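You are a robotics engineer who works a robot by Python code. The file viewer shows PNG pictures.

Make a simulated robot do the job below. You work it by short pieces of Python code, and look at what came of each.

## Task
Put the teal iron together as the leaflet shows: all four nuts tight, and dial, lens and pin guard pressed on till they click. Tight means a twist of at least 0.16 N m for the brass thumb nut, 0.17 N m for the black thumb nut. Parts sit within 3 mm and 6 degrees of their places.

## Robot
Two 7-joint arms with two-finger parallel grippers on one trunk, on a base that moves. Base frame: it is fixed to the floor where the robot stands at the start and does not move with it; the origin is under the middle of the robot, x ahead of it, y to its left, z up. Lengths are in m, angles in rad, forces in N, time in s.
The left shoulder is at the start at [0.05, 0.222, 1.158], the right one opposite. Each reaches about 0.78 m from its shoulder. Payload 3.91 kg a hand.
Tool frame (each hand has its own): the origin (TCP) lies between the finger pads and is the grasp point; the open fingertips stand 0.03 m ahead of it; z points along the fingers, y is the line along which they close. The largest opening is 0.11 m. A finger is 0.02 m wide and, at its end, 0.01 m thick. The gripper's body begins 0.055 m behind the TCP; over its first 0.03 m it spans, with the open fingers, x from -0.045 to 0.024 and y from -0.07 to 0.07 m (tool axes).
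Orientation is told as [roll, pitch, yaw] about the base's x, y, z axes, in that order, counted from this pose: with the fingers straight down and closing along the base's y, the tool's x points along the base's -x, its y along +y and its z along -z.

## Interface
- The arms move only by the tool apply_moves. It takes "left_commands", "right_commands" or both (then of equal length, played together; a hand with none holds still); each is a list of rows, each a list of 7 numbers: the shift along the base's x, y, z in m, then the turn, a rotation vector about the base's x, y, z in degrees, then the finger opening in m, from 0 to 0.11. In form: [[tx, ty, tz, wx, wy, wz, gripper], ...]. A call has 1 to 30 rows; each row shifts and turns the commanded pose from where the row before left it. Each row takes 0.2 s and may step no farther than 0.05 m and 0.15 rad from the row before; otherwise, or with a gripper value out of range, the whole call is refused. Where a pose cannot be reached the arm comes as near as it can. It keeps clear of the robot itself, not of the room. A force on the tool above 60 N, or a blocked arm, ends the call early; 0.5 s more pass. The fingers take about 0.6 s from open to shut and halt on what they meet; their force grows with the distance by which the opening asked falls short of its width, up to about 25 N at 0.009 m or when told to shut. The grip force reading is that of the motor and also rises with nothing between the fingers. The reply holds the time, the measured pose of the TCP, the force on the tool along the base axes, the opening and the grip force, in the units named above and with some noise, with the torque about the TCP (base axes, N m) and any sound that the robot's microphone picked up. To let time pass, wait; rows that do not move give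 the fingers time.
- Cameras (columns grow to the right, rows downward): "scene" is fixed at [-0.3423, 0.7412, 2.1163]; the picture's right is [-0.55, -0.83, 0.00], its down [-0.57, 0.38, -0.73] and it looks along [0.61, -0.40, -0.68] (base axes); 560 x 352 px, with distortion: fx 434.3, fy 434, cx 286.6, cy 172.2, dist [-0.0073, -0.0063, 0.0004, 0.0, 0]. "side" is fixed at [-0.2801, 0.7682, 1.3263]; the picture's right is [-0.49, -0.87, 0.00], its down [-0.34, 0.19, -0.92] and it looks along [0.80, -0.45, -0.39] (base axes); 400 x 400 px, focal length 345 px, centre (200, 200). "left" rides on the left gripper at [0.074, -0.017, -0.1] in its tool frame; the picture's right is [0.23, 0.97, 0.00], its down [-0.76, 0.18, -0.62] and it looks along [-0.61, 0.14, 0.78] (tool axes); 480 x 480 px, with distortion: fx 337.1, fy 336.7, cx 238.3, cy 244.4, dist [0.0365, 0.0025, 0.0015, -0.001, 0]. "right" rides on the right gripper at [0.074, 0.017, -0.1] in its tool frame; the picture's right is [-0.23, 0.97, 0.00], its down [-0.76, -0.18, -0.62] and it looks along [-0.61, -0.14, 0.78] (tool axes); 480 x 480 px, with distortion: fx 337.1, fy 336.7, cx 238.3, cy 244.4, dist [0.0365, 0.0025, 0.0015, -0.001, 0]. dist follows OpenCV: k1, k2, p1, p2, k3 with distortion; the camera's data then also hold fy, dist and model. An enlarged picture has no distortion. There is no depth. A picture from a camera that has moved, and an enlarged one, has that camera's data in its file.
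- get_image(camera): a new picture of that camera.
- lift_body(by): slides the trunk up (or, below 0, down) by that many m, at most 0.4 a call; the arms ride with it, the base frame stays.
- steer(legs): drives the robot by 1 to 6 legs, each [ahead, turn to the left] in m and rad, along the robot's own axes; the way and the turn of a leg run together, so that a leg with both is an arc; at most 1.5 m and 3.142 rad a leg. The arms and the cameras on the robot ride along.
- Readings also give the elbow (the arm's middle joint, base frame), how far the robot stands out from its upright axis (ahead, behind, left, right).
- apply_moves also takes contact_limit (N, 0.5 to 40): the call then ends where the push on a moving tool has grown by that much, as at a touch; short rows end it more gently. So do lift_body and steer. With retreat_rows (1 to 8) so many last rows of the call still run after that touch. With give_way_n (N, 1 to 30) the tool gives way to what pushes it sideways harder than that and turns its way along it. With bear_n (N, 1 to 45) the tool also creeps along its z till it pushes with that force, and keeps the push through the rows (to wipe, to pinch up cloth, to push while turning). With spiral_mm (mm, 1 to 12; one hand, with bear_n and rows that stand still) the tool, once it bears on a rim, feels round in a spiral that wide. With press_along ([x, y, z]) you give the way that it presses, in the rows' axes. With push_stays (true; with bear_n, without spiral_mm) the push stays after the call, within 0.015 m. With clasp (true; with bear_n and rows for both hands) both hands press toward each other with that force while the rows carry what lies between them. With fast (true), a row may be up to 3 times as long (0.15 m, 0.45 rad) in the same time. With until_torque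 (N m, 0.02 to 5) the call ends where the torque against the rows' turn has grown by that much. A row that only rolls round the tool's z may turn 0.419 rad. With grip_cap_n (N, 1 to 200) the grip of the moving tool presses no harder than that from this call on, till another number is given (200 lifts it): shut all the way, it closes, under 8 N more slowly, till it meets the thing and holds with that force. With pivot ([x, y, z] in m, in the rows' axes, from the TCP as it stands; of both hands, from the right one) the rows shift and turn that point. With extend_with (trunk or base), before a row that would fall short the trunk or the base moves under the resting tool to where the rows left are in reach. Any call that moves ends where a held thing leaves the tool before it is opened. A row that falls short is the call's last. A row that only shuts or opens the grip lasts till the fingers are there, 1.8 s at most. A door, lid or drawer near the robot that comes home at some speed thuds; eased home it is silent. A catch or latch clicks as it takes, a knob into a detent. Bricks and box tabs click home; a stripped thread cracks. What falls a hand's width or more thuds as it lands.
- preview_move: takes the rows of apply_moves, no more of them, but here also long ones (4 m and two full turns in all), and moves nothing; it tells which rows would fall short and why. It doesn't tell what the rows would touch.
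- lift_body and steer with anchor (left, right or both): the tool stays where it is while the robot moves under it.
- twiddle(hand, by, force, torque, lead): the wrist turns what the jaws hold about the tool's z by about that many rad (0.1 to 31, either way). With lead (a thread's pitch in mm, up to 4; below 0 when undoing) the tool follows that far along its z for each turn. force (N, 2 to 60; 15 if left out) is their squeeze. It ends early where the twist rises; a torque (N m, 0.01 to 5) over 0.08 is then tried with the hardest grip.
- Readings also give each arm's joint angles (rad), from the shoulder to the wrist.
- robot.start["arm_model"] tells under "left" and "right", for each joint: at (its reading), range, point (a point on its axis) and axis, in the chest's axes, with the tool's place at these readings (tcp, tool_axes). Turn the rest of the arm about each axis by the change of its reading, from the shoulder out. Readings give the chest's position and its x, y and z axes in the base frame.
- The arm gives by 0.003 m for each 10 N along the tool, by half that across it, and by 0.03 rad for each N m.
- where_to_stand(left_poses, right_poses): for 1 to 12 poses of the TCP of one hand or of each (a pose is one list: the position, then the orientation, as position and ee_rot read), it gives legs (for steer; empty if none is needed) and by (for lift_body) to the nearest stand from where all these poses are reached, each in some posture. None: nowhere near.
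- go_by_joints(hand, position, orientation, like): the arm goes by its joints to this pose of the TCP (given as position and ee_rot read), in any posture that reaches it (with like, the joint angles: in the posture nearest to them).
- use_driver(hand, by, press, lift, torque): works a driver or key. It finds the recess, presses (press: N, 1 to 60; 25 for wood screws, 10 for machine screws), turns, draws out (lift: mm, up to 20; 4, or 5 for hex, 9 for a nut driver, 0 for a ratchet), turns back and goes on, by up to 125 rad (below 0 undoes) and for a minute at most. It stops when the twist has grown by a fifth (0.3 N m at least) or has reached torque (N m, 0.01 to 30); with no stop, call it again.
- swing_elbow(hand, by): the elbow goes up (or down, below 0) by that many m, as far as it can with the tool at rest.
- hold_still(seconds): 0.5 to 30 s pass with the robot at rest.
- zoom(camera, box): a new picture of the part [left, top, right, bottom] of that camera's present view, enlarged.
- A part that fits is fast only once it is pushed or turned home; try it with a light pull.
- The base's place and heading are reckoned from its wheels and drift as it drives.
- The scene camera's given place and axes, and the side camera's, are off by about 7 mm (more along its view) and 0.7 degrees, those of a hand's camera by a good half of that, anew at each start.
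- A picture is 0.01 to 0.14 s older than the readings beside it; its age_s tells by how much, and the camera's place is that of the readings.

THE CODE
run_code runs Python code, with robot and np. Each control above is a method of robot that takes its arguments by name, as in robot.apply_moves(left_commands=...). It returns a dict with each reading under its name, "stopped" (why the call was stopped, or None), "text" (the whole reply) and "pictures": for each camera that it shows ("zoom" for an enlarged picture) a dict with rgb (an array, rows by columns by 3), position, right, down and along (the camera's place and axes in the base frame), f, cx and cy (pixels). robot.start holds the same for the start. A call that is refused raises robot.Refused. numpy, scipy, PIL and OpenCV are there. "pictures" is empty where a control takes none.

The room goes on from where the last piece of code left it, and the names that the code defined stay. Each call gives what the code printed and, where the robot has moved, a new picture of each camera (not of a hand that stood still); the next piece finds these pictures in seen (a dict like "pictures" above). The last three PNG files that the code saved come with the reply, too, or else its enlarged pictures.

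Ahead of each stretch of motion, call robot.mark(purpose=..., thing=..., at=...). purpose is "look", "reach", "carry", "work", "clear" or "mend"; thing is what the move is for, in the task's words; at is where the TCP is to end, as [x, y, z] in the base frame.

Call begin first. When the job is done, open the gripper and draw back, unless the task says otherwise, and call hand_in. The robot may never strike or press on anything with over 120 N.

Request:
begin()

```text
The code runs in /workdir/runs/start0.
time_s: 0.0
left_position: [0.3398, 0.4393, 1.0968]
left_ee_rot: [0.001, 0.0, 0.003]
left_force: [0.1, -0.6, -0.7]
left_torque: [0.03, 0.01, 0.01]
left_finger_gap: 0.11
left_grasp_force: 0.1
left_joint angles: [0.093, 1.899, 0.086, 1.852, 1.936, -1.648, 0.295]
left_elbow: [0.06, 0.5026, 1.2572]
right_position: [0.4638, -0.03, 1.0656]
right_ee_rot: [0.0, -0.002, 0.001]
right_force: [-0.7, -0.2, 0.2]
right_torque: [-0.01, 0.0, -0.02]
right_finger_gap: 0.11
right_grasp_force: 0.0
right_joint angles: [1.634, 0.262, -1.335, 1.438, -1.543, 1.827, -1.955]
right_elbow: [0.3437, -0.2799, 1.1815]
trunk travel left (down, up): [-0.4, 0.082]
robot x, y, heading: [-0.001, -0.0021, -0.001]
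stands out: [0.51, 0.293, 0.569, 0.346]
chest position: [-0.0003, 0.0002, 1.1571]
chest axes: [[1.0, 0.0, 0.0], [0.0, 1.0, 0.0], [0.0, 0.0, 1.0]]
at 0 s; pictures: scene, right, left, side
```

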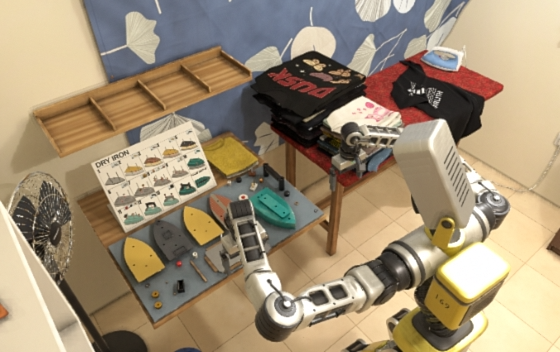

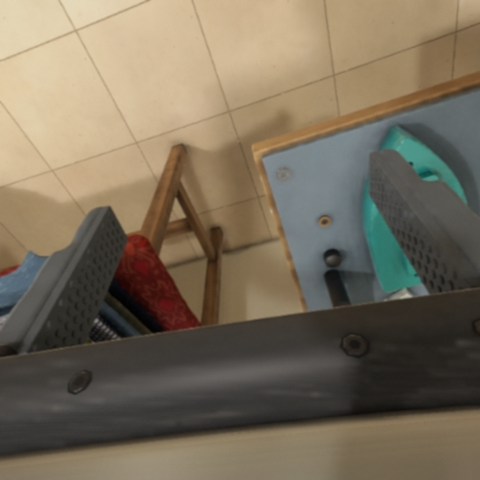

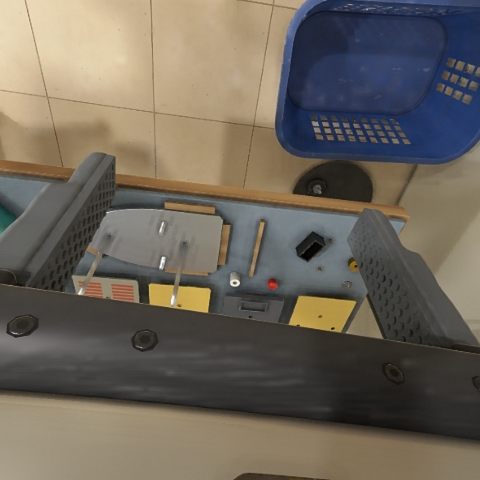

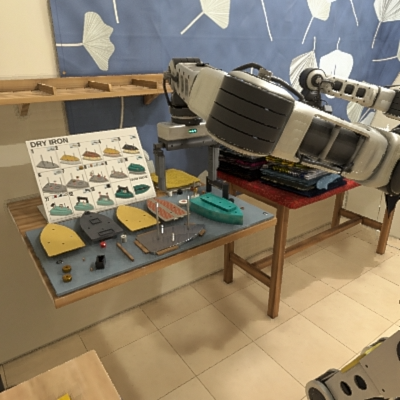

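```python
from PIL import Image
import cv2
def save(img, name, scale=1):
    im = Image.fromarray(np.asarray(img).astype(np.uint8))
    if scale!=1: im = im.resize((int(im.width*scale), int(im.height*scale)), Image.LANCZOS)
    im.save(name)
print(robot.start.keys())
for k,p in robot.start['pictures'].items():
    print(k, {a:b for a,b in p.items() if a!='rgb'})
z=robot.zoom(camera='side', box=[20,120,160,230])
print(z['text'])
p=z['pictures']['zoom']; print(p['rgb'].shape, {a:b for a,b in p.items() if a!='rgb'})
save(p['rgb'],'a.png',2)
z=robot.zoom(camera='scene', box=[85,115,220,240]); save(z['pictures']['zoom']['rgb'],'b.png',2)
z=robot.zoom(camera='scene', box=[110,130,340,330]); save(z['pictures']['zoom']['rgb'],'c.png',2)
```

```text
dict_keys(['stopped', 'text', 'time_s', 'left_position', 'left_ee_rot', 'left_force', 'left_torque', 'left_finger_gap', 'left_grasp_force', 'left_joint angles', 'left_elbow', 'right_position', 'right_ee_rot', 'right_force', 'right_torque', 'right_finger_gap', 'right_grasp_force', 'right_joint angles', 'right_elbow', 'trunk travel left (down, up)', 'robot x, y, heading', 'stands out', 'chest position', 'chest axes', 'pictures', 'arm_model'])
scene {'position': array([-0.3423,  0.7412,  2.1163]), 'right': array([-0.5502, -0.835 ,  0.    ]), 'down': array([-0.5714,  0.3765, -0.7292]), 'along': array([ 0.6089, -0.4012, -0.6843]), 'f': 434.3, 'cx': 286.6, 'cy': 172.2, 'fy': 434.0, 'dist': array([-0.0073, -0.0063,  0.0004,  0.    ,  0.    ]), 'model': 'radial', 'age_s': 0.032}
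right {'position': array([ 0.3897, -0.0143,  1.1654]), 'right': array([0.2274, 0.9738, 0.0016]), 'down': array([ 0.7615, -0.1789,  0.6231]), 'along': array([ 0.607 , -0.1405, -0.7822]), 'f': 337.1, 'cx': 238.3, 'cy': 244.4, 'fy': 336.7, 'dist': array([ 0.0365,  0.0025,  0.0015, -0.001 ,  0.    ]), 'model': 'radial', 'age_s': 0.043}
left {'position': array([0.2673, 0.4212, 1.1964]), 'right': array([-2.277e-01,  9.737e-01,  5.000e-04]), 'down': array([0.7607, 0.1775, 0.6243]), 'along': array([ 0.6078,  0.1426, -0.7812]), 'f': 337.1, 'cx': 238.3, 'cy': 244.4, 'fy': 336.7, 'dist': array([ 0.0365,  0.0025,  0.0015, -0.001 ,  0.    ]), 'model': 'radial', 'age_s': 0.042}
side {'position': array([-0.2801,  0.7682,  1.3263]), 'right': array([-0.4948, -0.869 ,  0.    ]), 'down': array([-0.3423,  0.1949, -0.9191]), 'along': array([ 0.7987, -0.4548, -0.3939]), 'f': 345.0, 'cx': 200.0, 'cy': 200.0, 'age_s': 0.028}
2.86 times; it has an f, cx and cy of its own
(400, 400, 3) {'position': array([-0.2801,  0.7682,  1.3263]), 'right': array([-0.4948, -0.869 ,  0.    ]), 'down': array([-0.3423,  0.1949, -0.9191]), 'along': array([ 0.7987, -0.4548, -0.3939]), 'f': 985.6, 'cx': 514.3, 'cy': 271.4, 'age_s': 0.028}
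at 0 s; pictures: a.png, b.png, c.png
```

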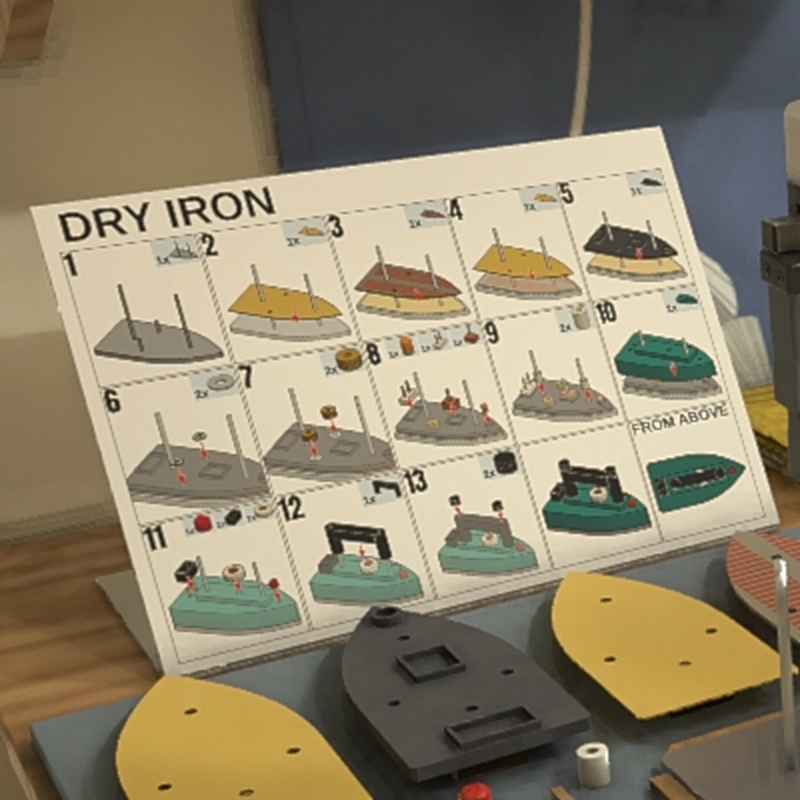

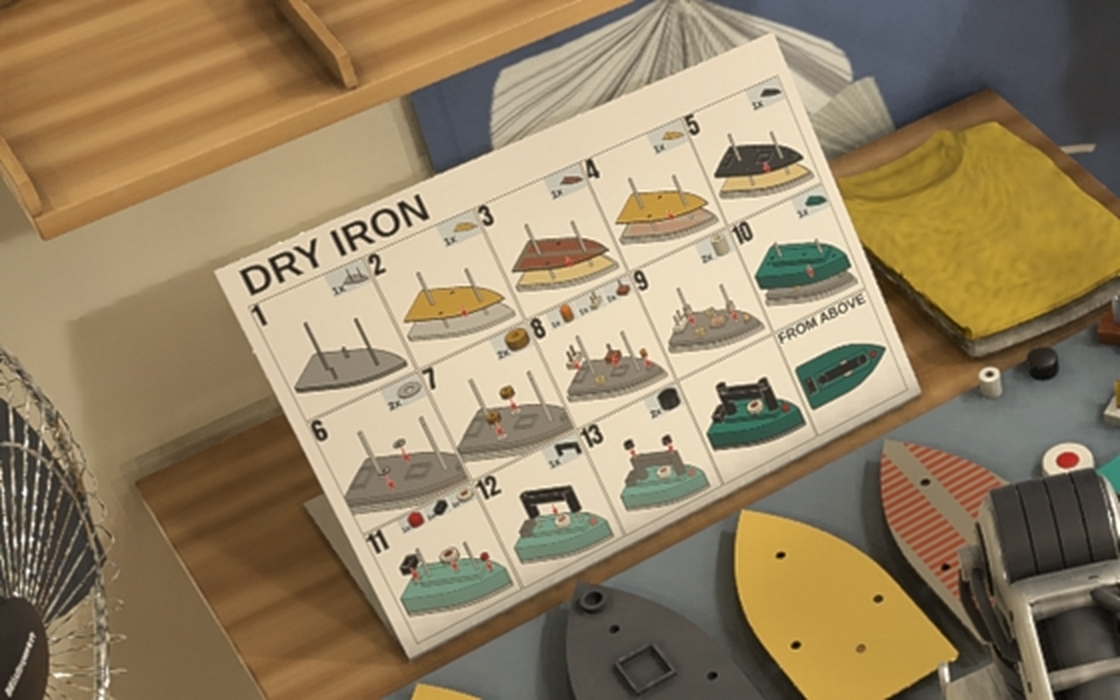

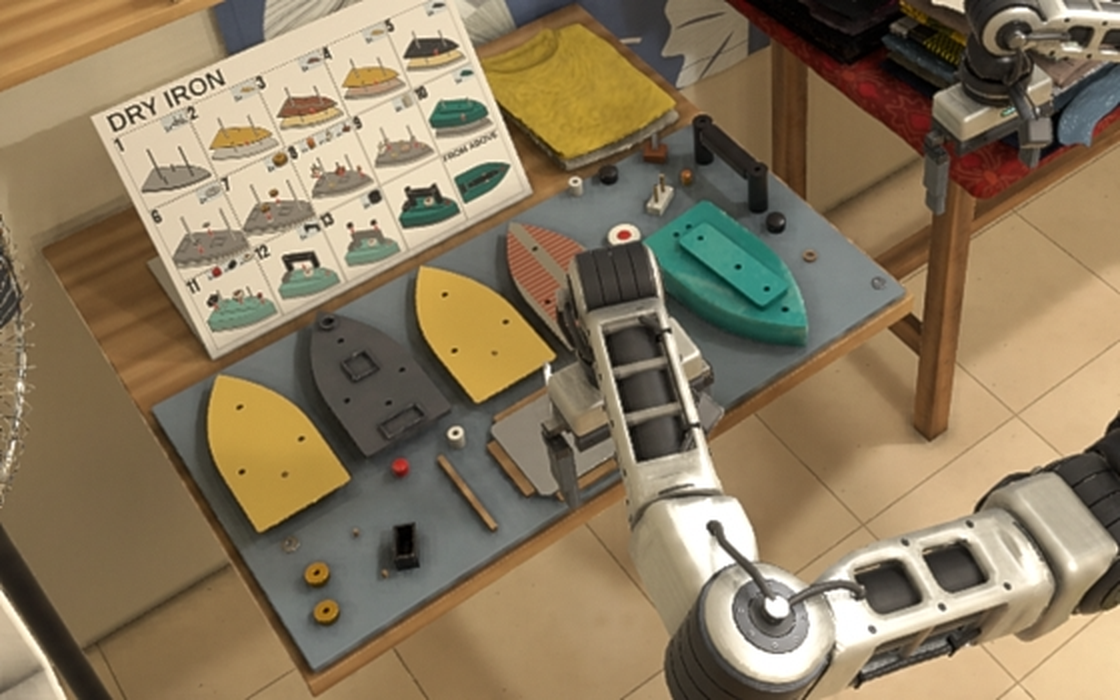

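```python
def Z(cam, box):
    return robot.zoom(camera=cam, box=box)['pictures']['zoom']
def grid(ims, cols):
    h=max(i.shape[0] for i in ims); w=max(i.shape[1] for i in ims)
    rows=(len(ims)+cols-1)//cols
    G=np.zeros((h*rows,w*cols,3),np.uint8)
    for k,i in enumerate(ims):
        G[(k//cols)*h:(k//cols)*h+i.shape[0],(k%cols)*w:(k%cols)*w+i.shape[1]]=i
    return G
save(Z('side',[25,140,91,206])['rgb'],'a.png',3)
save(Z('side',[85,135,151,201])['rgb'],'b.png',3)
save(Z('side',[38,165,104,231])['rgb'],'c.png',3)
```

```text
at 0 s; pictures: a.png, b.png, c.png
```

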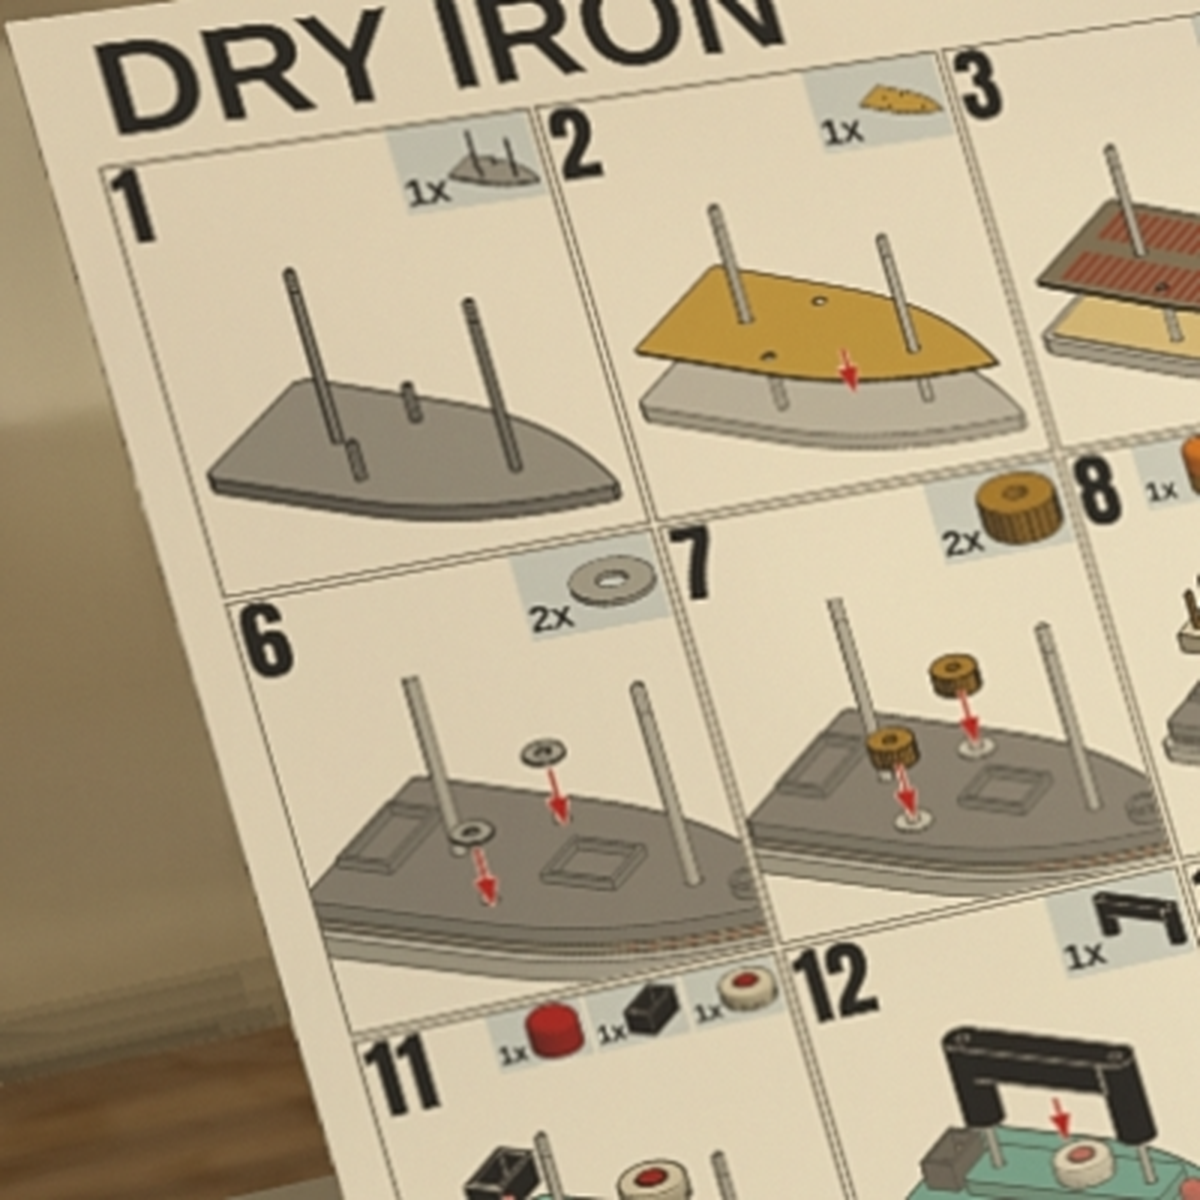

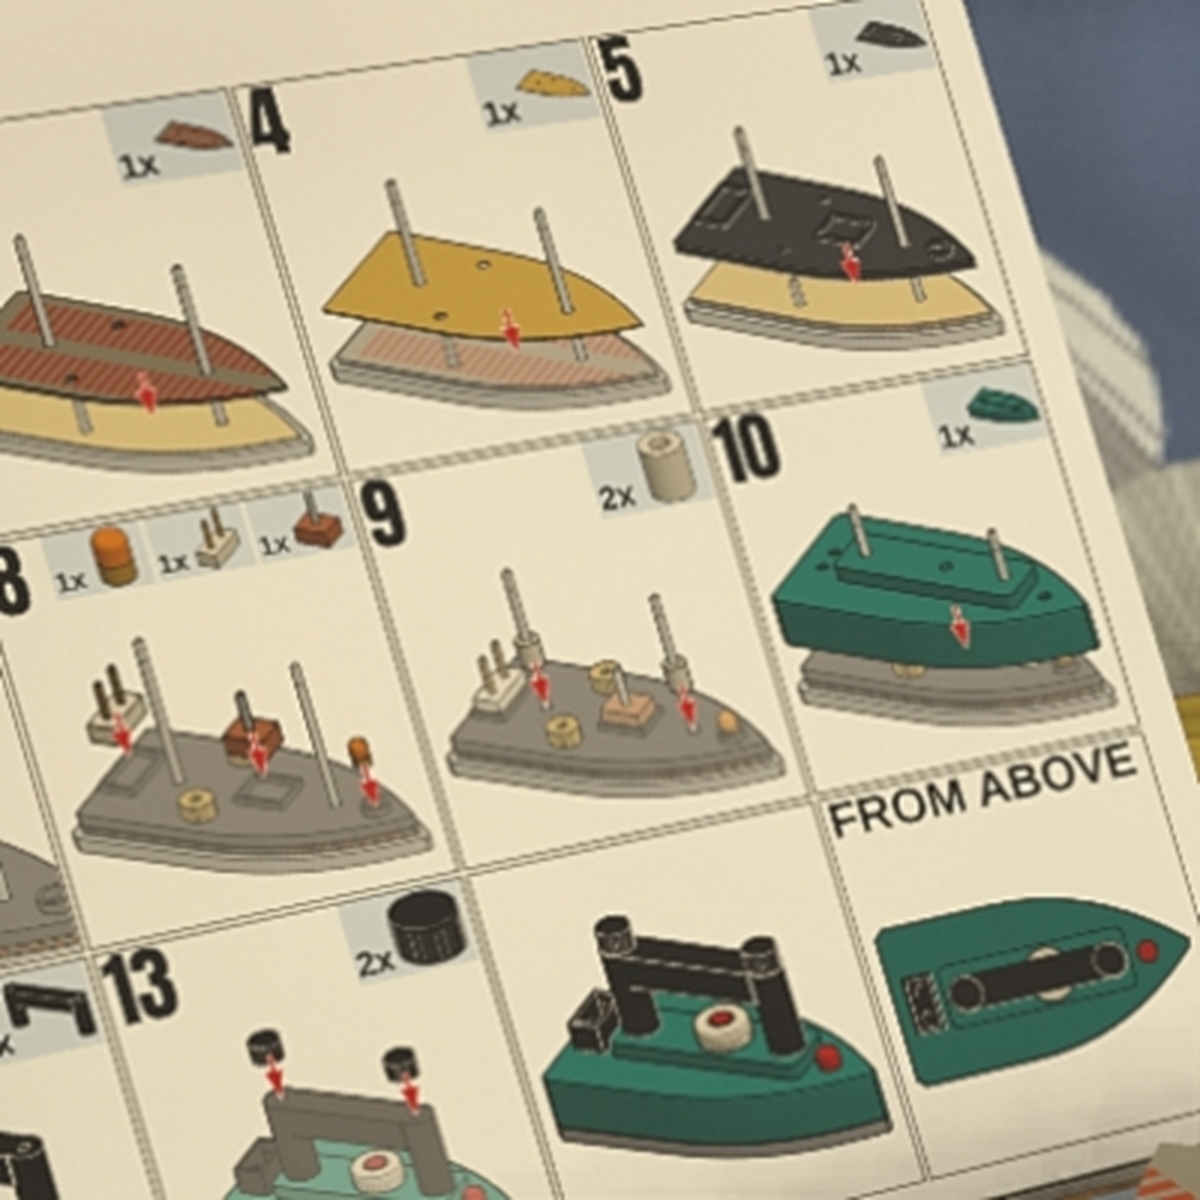

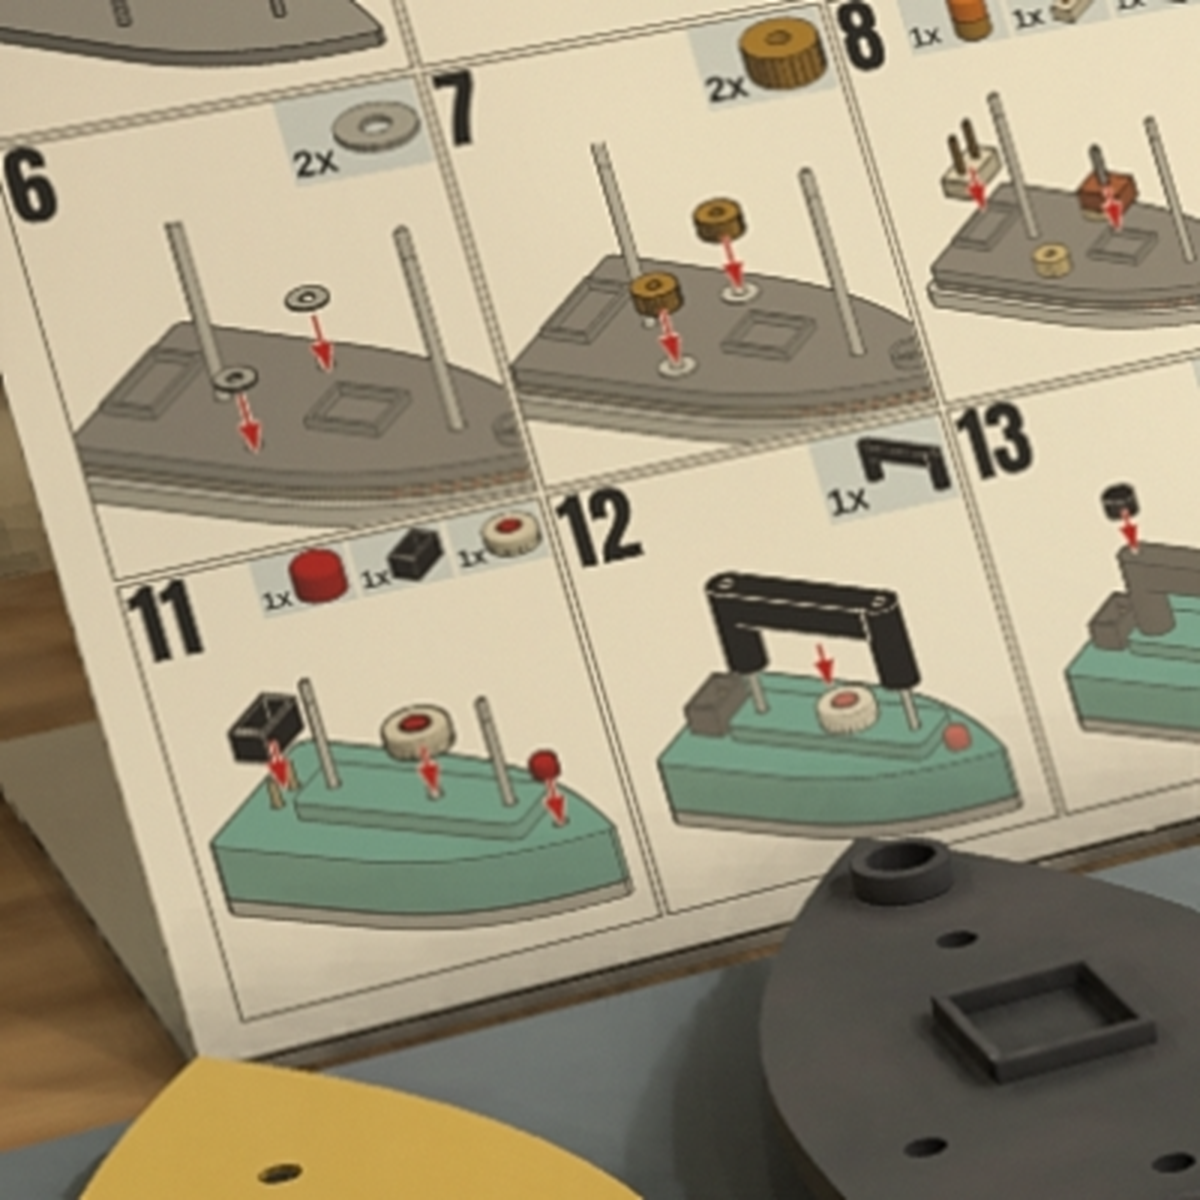

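```python
save(Z('side',[25,200,135,310])['rgb'],'a.png',3)
save(Z('side',[110,170,220,280])['rgb'],'b.png',3)
save(Z('side',[175,160,285,270])['rgb'],'c.png',3)
```

```text
at 0 s; pictures: a.png, b.png, c.png
```

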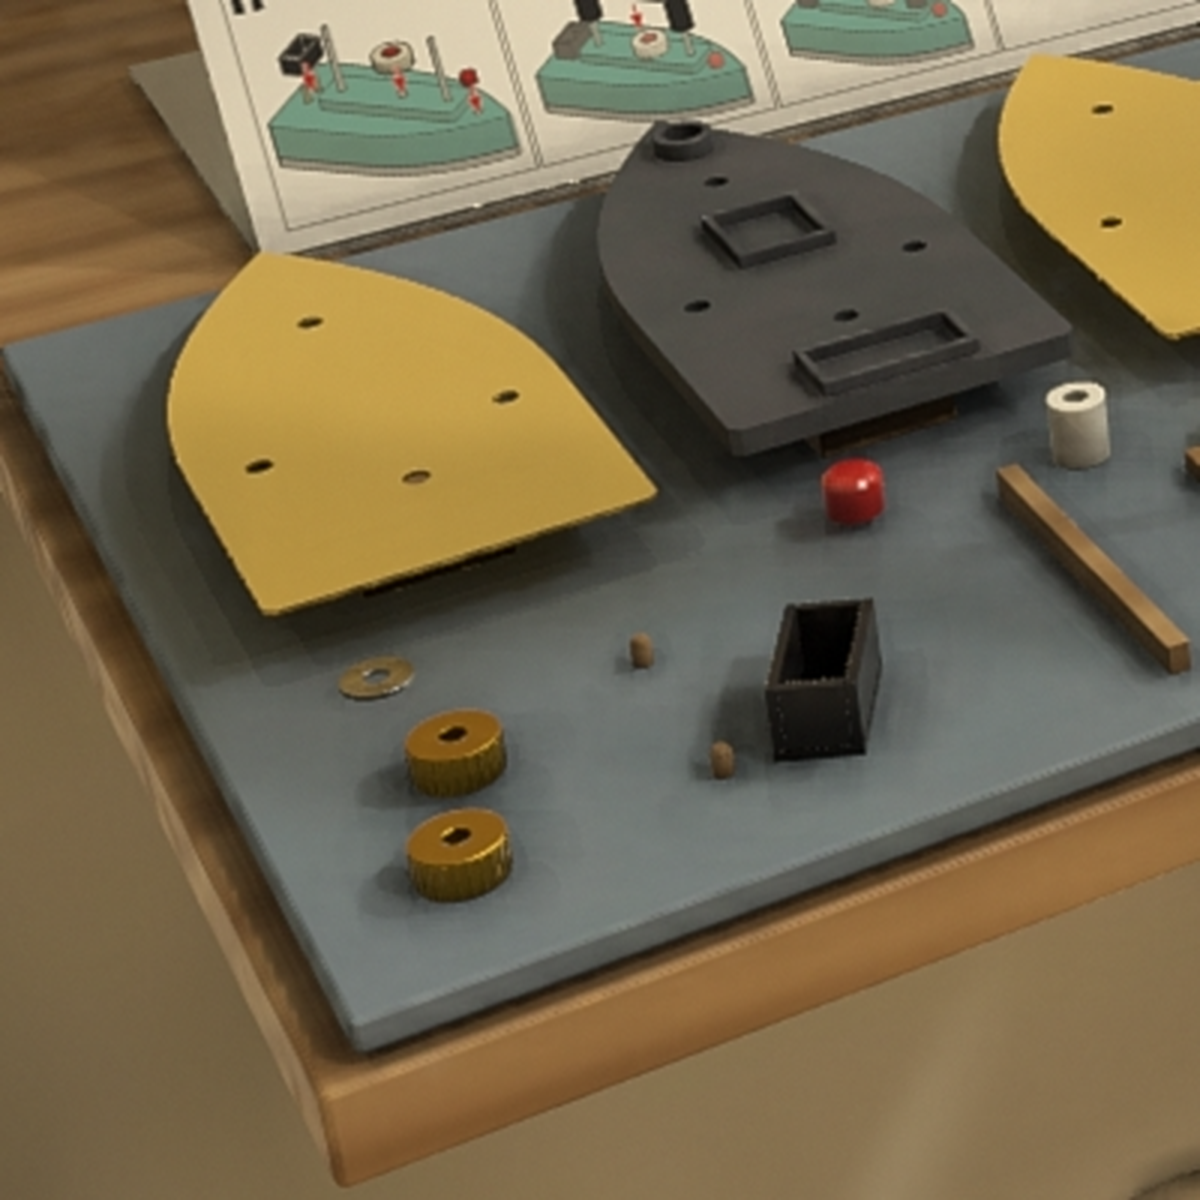

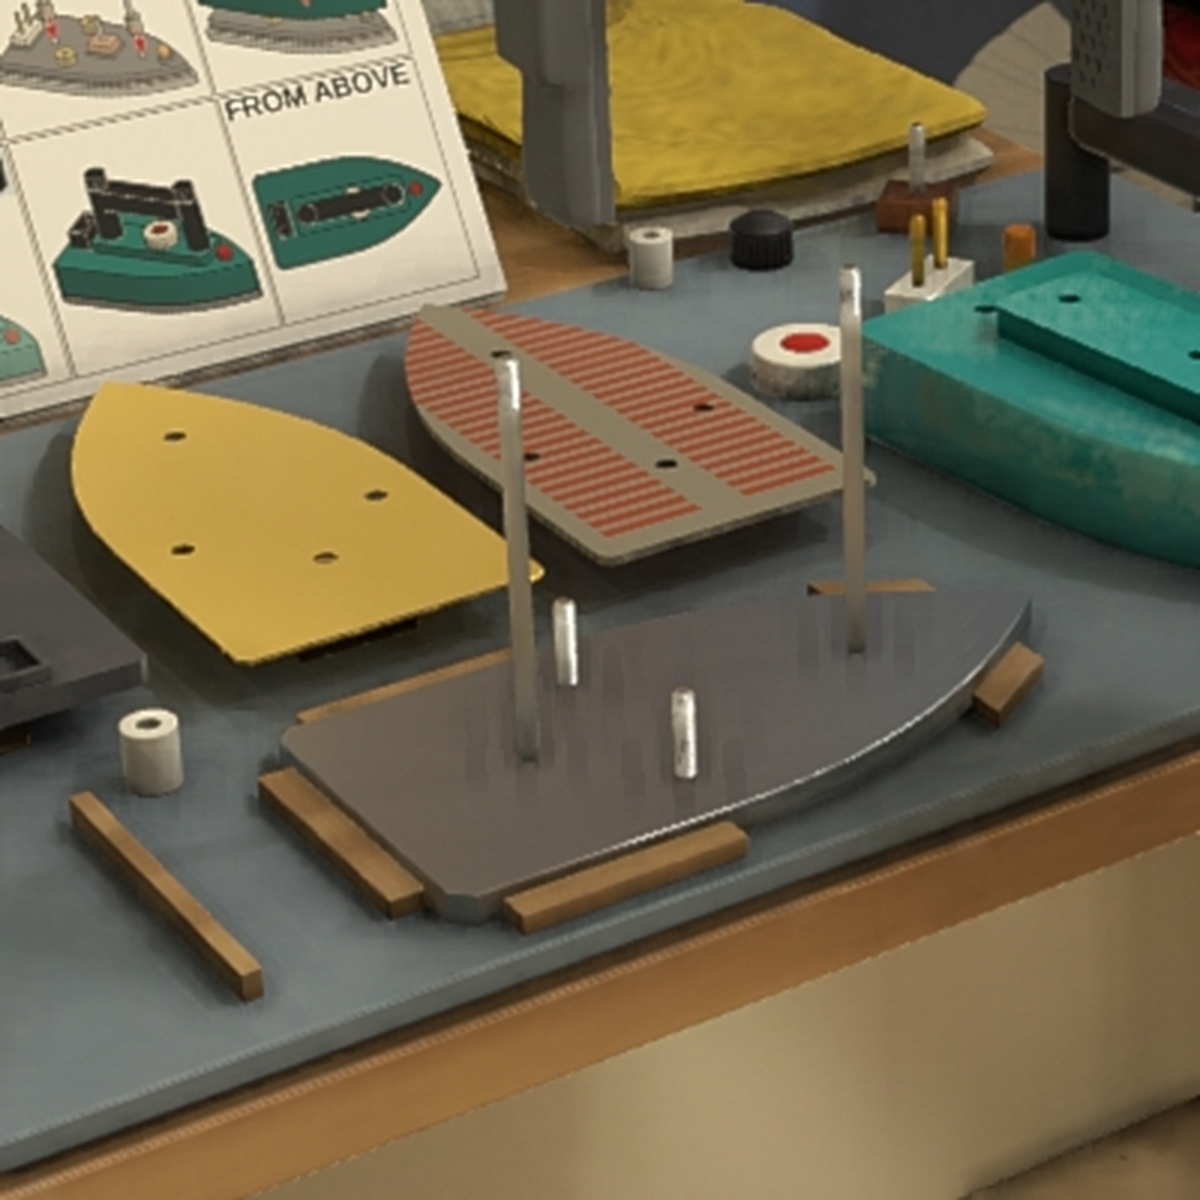

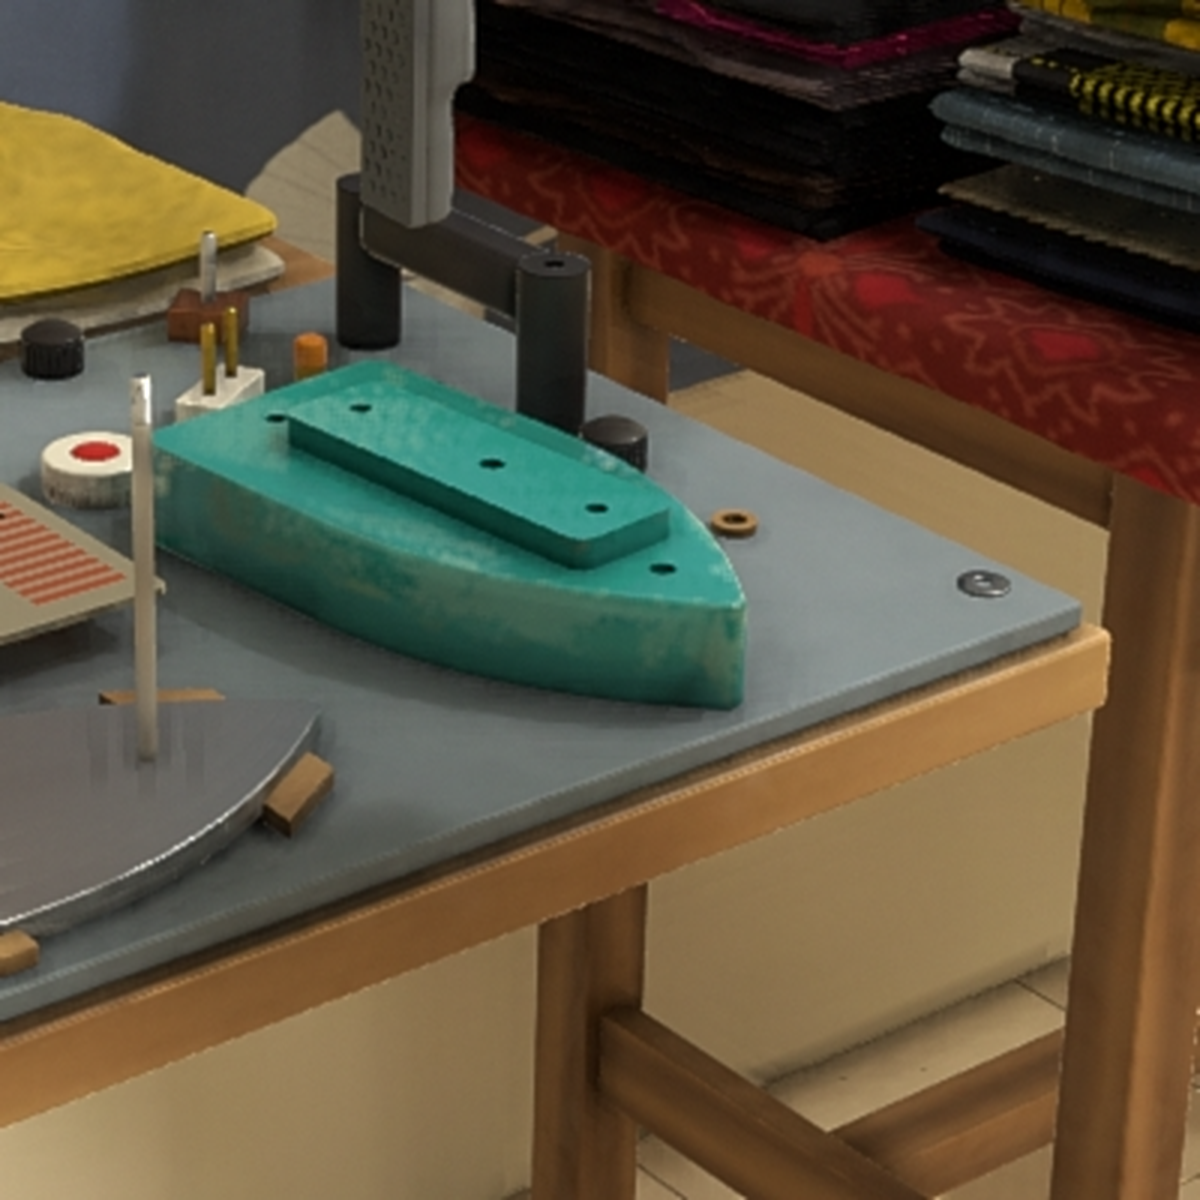

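```python
save(Z('scene',[120,235,240,310])['rgb'],'a.png',2.5)
save(Z('scene',[220,150,330,225])['rgb'],'b.png',2.5)
save(Z('left',[60,170,400,340])['rgb'],'c.png',3)
```

```text
at 0 s; pictures: a.png, b.png, c.png
```

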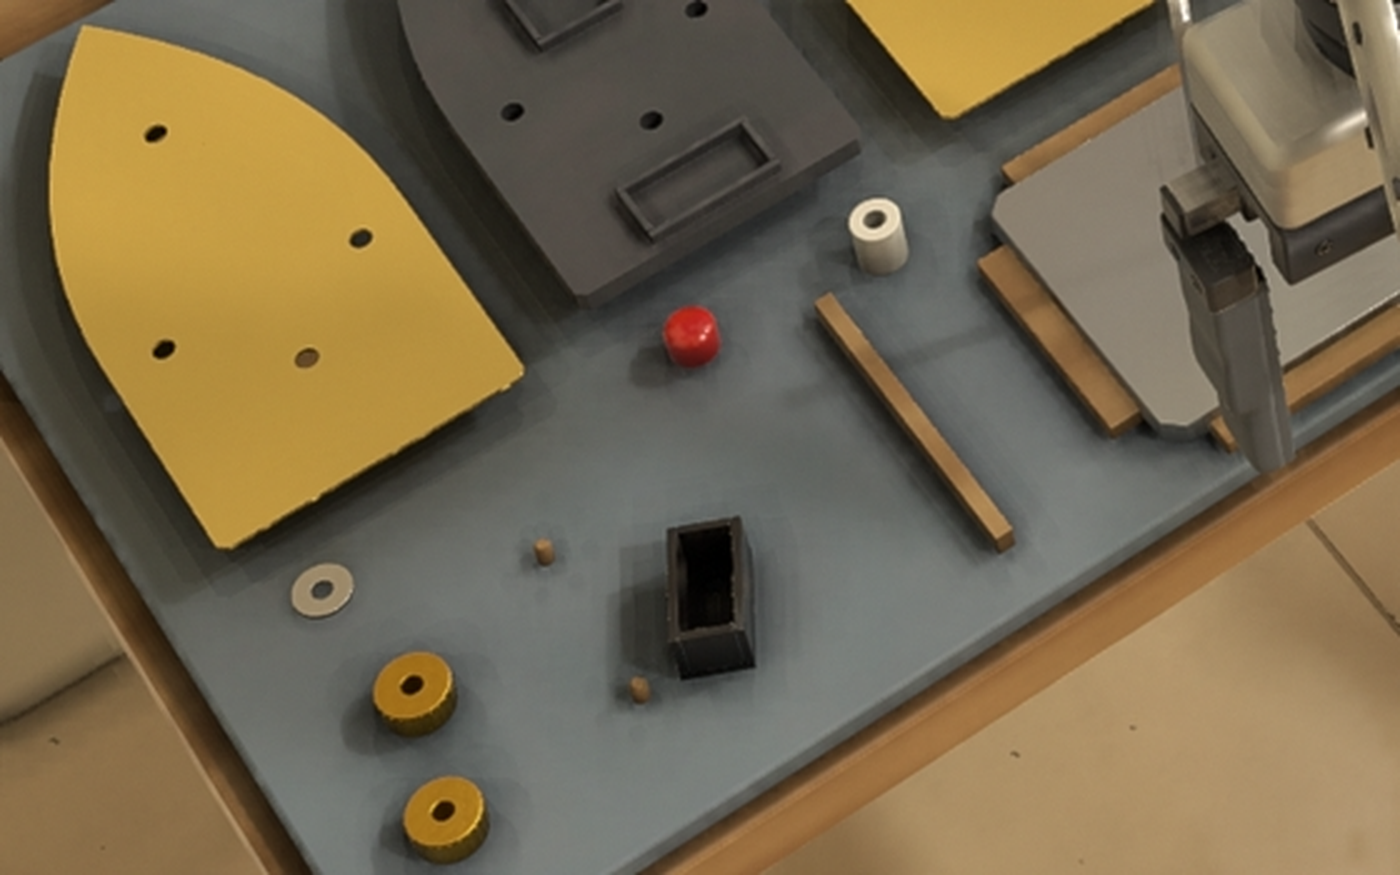

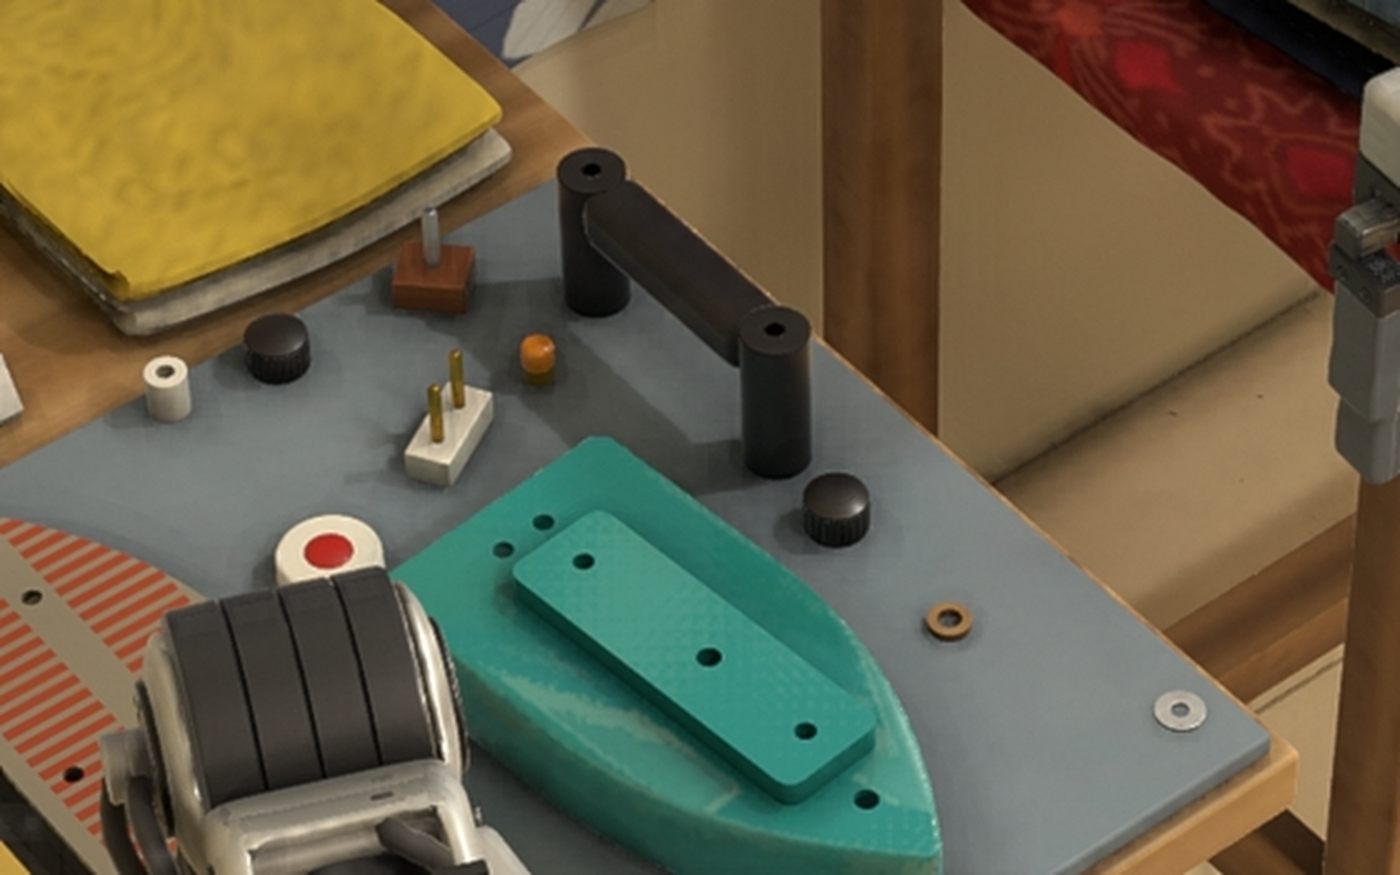

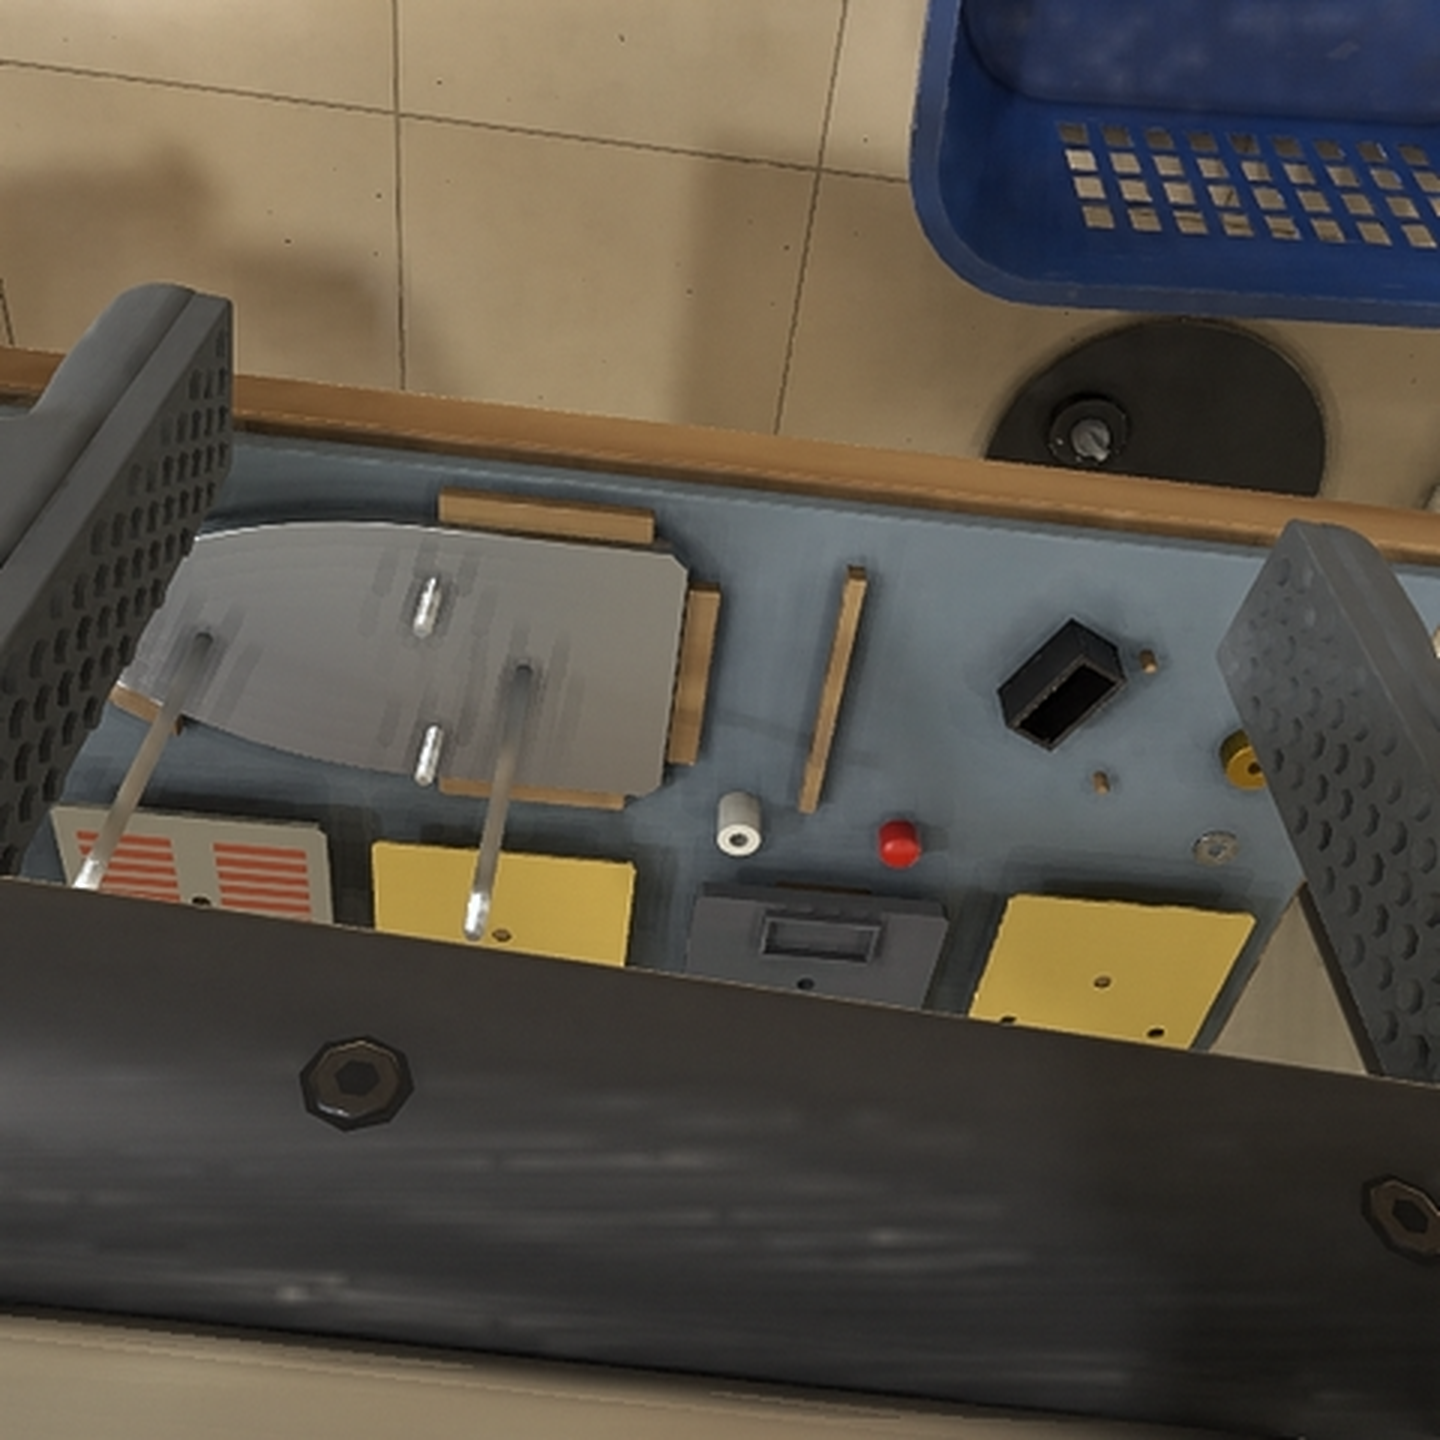

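```python
from scipy.spatial.transform import Rotation as Rot
from scipy.optimize import least_squares
np.set_printoptions(precision=4, suppress=True, linewidth=160)
def camR(p):
    R=np.array([p['right'],p['down'],p['along']],float).T
    U,_,Vt=np.linalg.svd(R); return U@Vt
def ray(p,uv):
    uv=np.asarray(uv,float)
    fy=p.get('fy',p['f'])
    if p.get('dist') is not None:
        K=np.array([[p['f'],0,p['cx']],[0,fy,p['cy']],[0,0,1]])
        n=cv2.undistortPoints(uv.reshape(1,1,2),K,np.array(p['dist'])).ravel()
    else: n=np.array([(uv[0]-p['cx'])/p['f'],(uv[1]-p['cy'])/fy])
    d=camR(p)@np.array([n[0],n[1],1]); return np.array(p['position'],float), d/np.linalg.norm(d)
def tri(rays):
    A=np.zeros((3,3));b=np.zeros(3)
    for o,d in rays:
        M=np.eye(3)-np.outer(d,d);A+=M;b+=M@o
    X=np.linalg.solve(A,b)
    return X,[np.linalg.norm(np.cross(X-o,d)) for o,d in rays]
def onz(r,z):
    o,d=r; return o+d*(z-o[2])/d[2]
S0=robot.start['pictures']
zs={}
zs['sideA']=Z('side',[25,200,135,310]); zs['sideB']=Z('side',[110,170,220,280]); zs['sideC']=Z('side',[175,160,285,270])
zs['scA']=Z('scene',[120,235,240,310]); zs['scB']=Z('scene',[220,150,330,225]); zs['L']=Z('left',[60,170,400,340])
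for k,p in zs.items(): print(k,p['rgb'].shape,p['f'],p['cx'],p['cy'], p.get('fy'))
def r_(k,u,v):
    s={'sideA':3,'sideB':3,'sideC':3,'scA':2.5,'scB':2.5,'L':3}[k]
    return ray(zs[k],(u/s,v/s))
pts={'y1 rear hole':[('sideA',415,477),('scA',307,357),('L',1102,982)],
'y1 front':[('sideA',309,322),('scA',155,133)],
'y1 L':[('sideA',259,466),('scA',164,348),('L',1156,1032)],
'y1 R':[('sideA',506,396),('scA',361,238),('L',1008,1020)],
'washer1':[('sideA',376,676),('scA',322,589),('L',1216,848)],
'nut1':[('sideA',453,733),('scA',412,684),('L',1253,769)],
'nut2':[('sideA',456,835),('scA',443,810)],
'spacer1':[('sideA',1076,396),('scA',874,218),('L',738,839)],
'plate rear':[('sideA',846,315),('scA',651,120),('L',805,984)],
'stud rear top':[('sideB',508,360),('L',474,933)],
'stud rear base':[('sideB',528,757),('L',524,672)],
'stud front base':[('sideB',856,650),('L',204,638)],
'short near top':[('sideB',683,692),('L',423,630)],
'short far top':[('sideB',564,602),('L',424,778)],
'washer2':[('sideC',984,581),('scB',1180,709)],
'handle near':[('sideC',554,263),('scB',774,329)],
'cover mid':[('sideC',491,463),('scB',708,657)],
'cover lens':[('sideC',662,568),('scB',866,799)],
'cover rear':[('sideC',360,408),('scB',583,561)],
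'dial':[('sideC',95,451),('scB',329,551)],
'spacer2':[('sideB',651,234),('scB',165,371)],
'thermo top':[('sideB',917,126),('scB',430,211)],
}
for n,l in pts.items():
    X,e=tri([r_(*a) for a in l]); print(n,X,np.array(e))
print(robot.start['arm_model'])
```

```text
sideA (400, 400, 3) 1254.5 636.4 0.0 None
sideB (400, 400, 3) 1254.5 327.3 109.1 None
sideC (400, 400, 3) 1254.5 90.9 145.5 None
scA (350, 560, 3) 2019.6 776.3 -292.3 None
scB (350, 560, 3) 2026.3 334.1 103.5 None
L (480, 480, 3) 480.5 251.1 225.0 None
y1 rear hole [0.6967 0.6721 0.8033] [0.0088 0.0092 0.0028]
y1 front [0.8044 0.683  0.8028] [0.0092 0.0092]
y1 L [0.7237 0.708  0.8032] [0.009  0.0091 0.0022]
y1 R [0.7296 0.642  0.8039] [0.0086 0.009  0.0023]
washer1 [0.6272 0.6963 0.7866] [0.0083 0.0088 0.0026]
nut1 [0.5762 0.6856 0.7956] [0.0079 0.0088 0.0034]
nut2 [0.5284 0.6929 0.7967] [0.008 0.008]
spacer1 [0.6474 0.5035 0.8052] [0.0073 0.0089 0.0029]
plate rear [0.7175 0.5483 0.8108] [0.0082 0.009  0.0027]
stud rear top [0.6004 0.4153 0.9137] [0.0003 0.0003]
stud rear base [0.6023 0.4149 0.7887] [0.0004 0.0004]
stud front base [0.613  0.3026 0.7887] [0.0007 0.0007]
short near top [0.5697 0.3805 0.8162] [0.0003 0.0003]
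short far top [0.637  0.3869 0.8157] [0.0006 0.0006]
washer2 [ 0.5888 -0.009   0.784 ] [0.007 0.007]
handle near [0.7727 0.0426 0.8478] [0.008 0.008]
cover mid [0.6633 0.1399 0.8316] [0.0076 0.0076]
cover lens [0.5887 0.124  0.8202] [0.0072 0.0072]
cover rear [0.7257 0.1523 0.8311] [0.0079 0.0079]
dial [0.808  0.211  0.7971] [0.0086 0.0086]
spacer2 [0.9172 0.2192 0.802 ] [0.0088 0.0088]
thermo top [0.9192 0.1038 0.8232] [0.0091 0.0091]
{'left': {'at': [0.09268, 1.89839, 0.085, 1.85127, 1.93522, -1.64707, 0.29461], 'range': [[-1.15192, 2.96706], [-0.40143, 2.56563], [-2.56563, 2.56563], [0.03491, 2.51327], [-2.86234, 2.86234], [-2.00713, 2.00713], [-3.00197, 3.00197]], 'point': [[0.05, 0.1578, 0.0], [0.05, 0.2222, 0.0], [0.0473, 0.3068, 0.0286], [0.0608, 0.5035, 0.0988], [0.1537, 0.4949, 0.113], [0.3406, 0.4385, 0.128], [0.3406, 0.4385, 0.073]], 'axis': [[0.0, -1.0, 0.0], [0.9957, 0.0, 0.0925], [0.0298, -0.9468, -0.3204], [0.1718, 0.3206, -0.9315], [-0.9545, 0.2883, -0.0768], [-0.2891, -0.9573, -0.0001], [-0.0006, 0.0, 1.0]], 'slides': [False, False, False, False, False, False, False], 'tcp': [0.3407, 0.4385, -0.062], 'tool_axes': [[-1.0, -0.0013, -0.0006], [-0.0013, 1.0, 0.0], [0.0006, 0.0, -1.0]]}, 'right': {'at': [1.63398, 0.26197, -1.3357, 1.43763, -1.54252, 1.82788, -1.95529], 'range': [[-1.15192, 2.96706], [-0.40143, 2.56563], [-2.56563, 2.56563], [0.03491, 2.51327], [-2.86234, 2.86234], [-2.00713, 2.00713], [-3.00197, 3.00197]], 'point': [[0.05, -0.1578, 0.0], [0.05, -0.2222, 0.0], [0.1361, -0.2454, 0.0054], [0.3416, -0.2805, 0.0231], [0.3935, -0.2055, 0.0471], [0.4645, -0.0299, 0.0969], [0.4645, -0.0299, 0.0419]], 'axis': [[0.0, -1.0, 0.0], [0.0631, 0.0, -0.998], [0.964, -0.259, 0.0609], [-0.1216, -0.225, 0.9667], [0.3625, 0.8966, 0.2543], [-0.9271, 0.3749, -0.0001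], [0.0001, 0.0, -1.0]], 'slides': [False, False, False, False, False, False, False], 'tcp': [0.4645, -0.0299, -0.0931], 'tool_axes': [[-1.0, -0.0002, -0.0001], [-0.0002, 1.0, 0.0], [0.0001, 0.0, -1.0]]}}
at 0 s; pictures: 017_zoom.png, 018_zoom.png, 019_zoom.png
```

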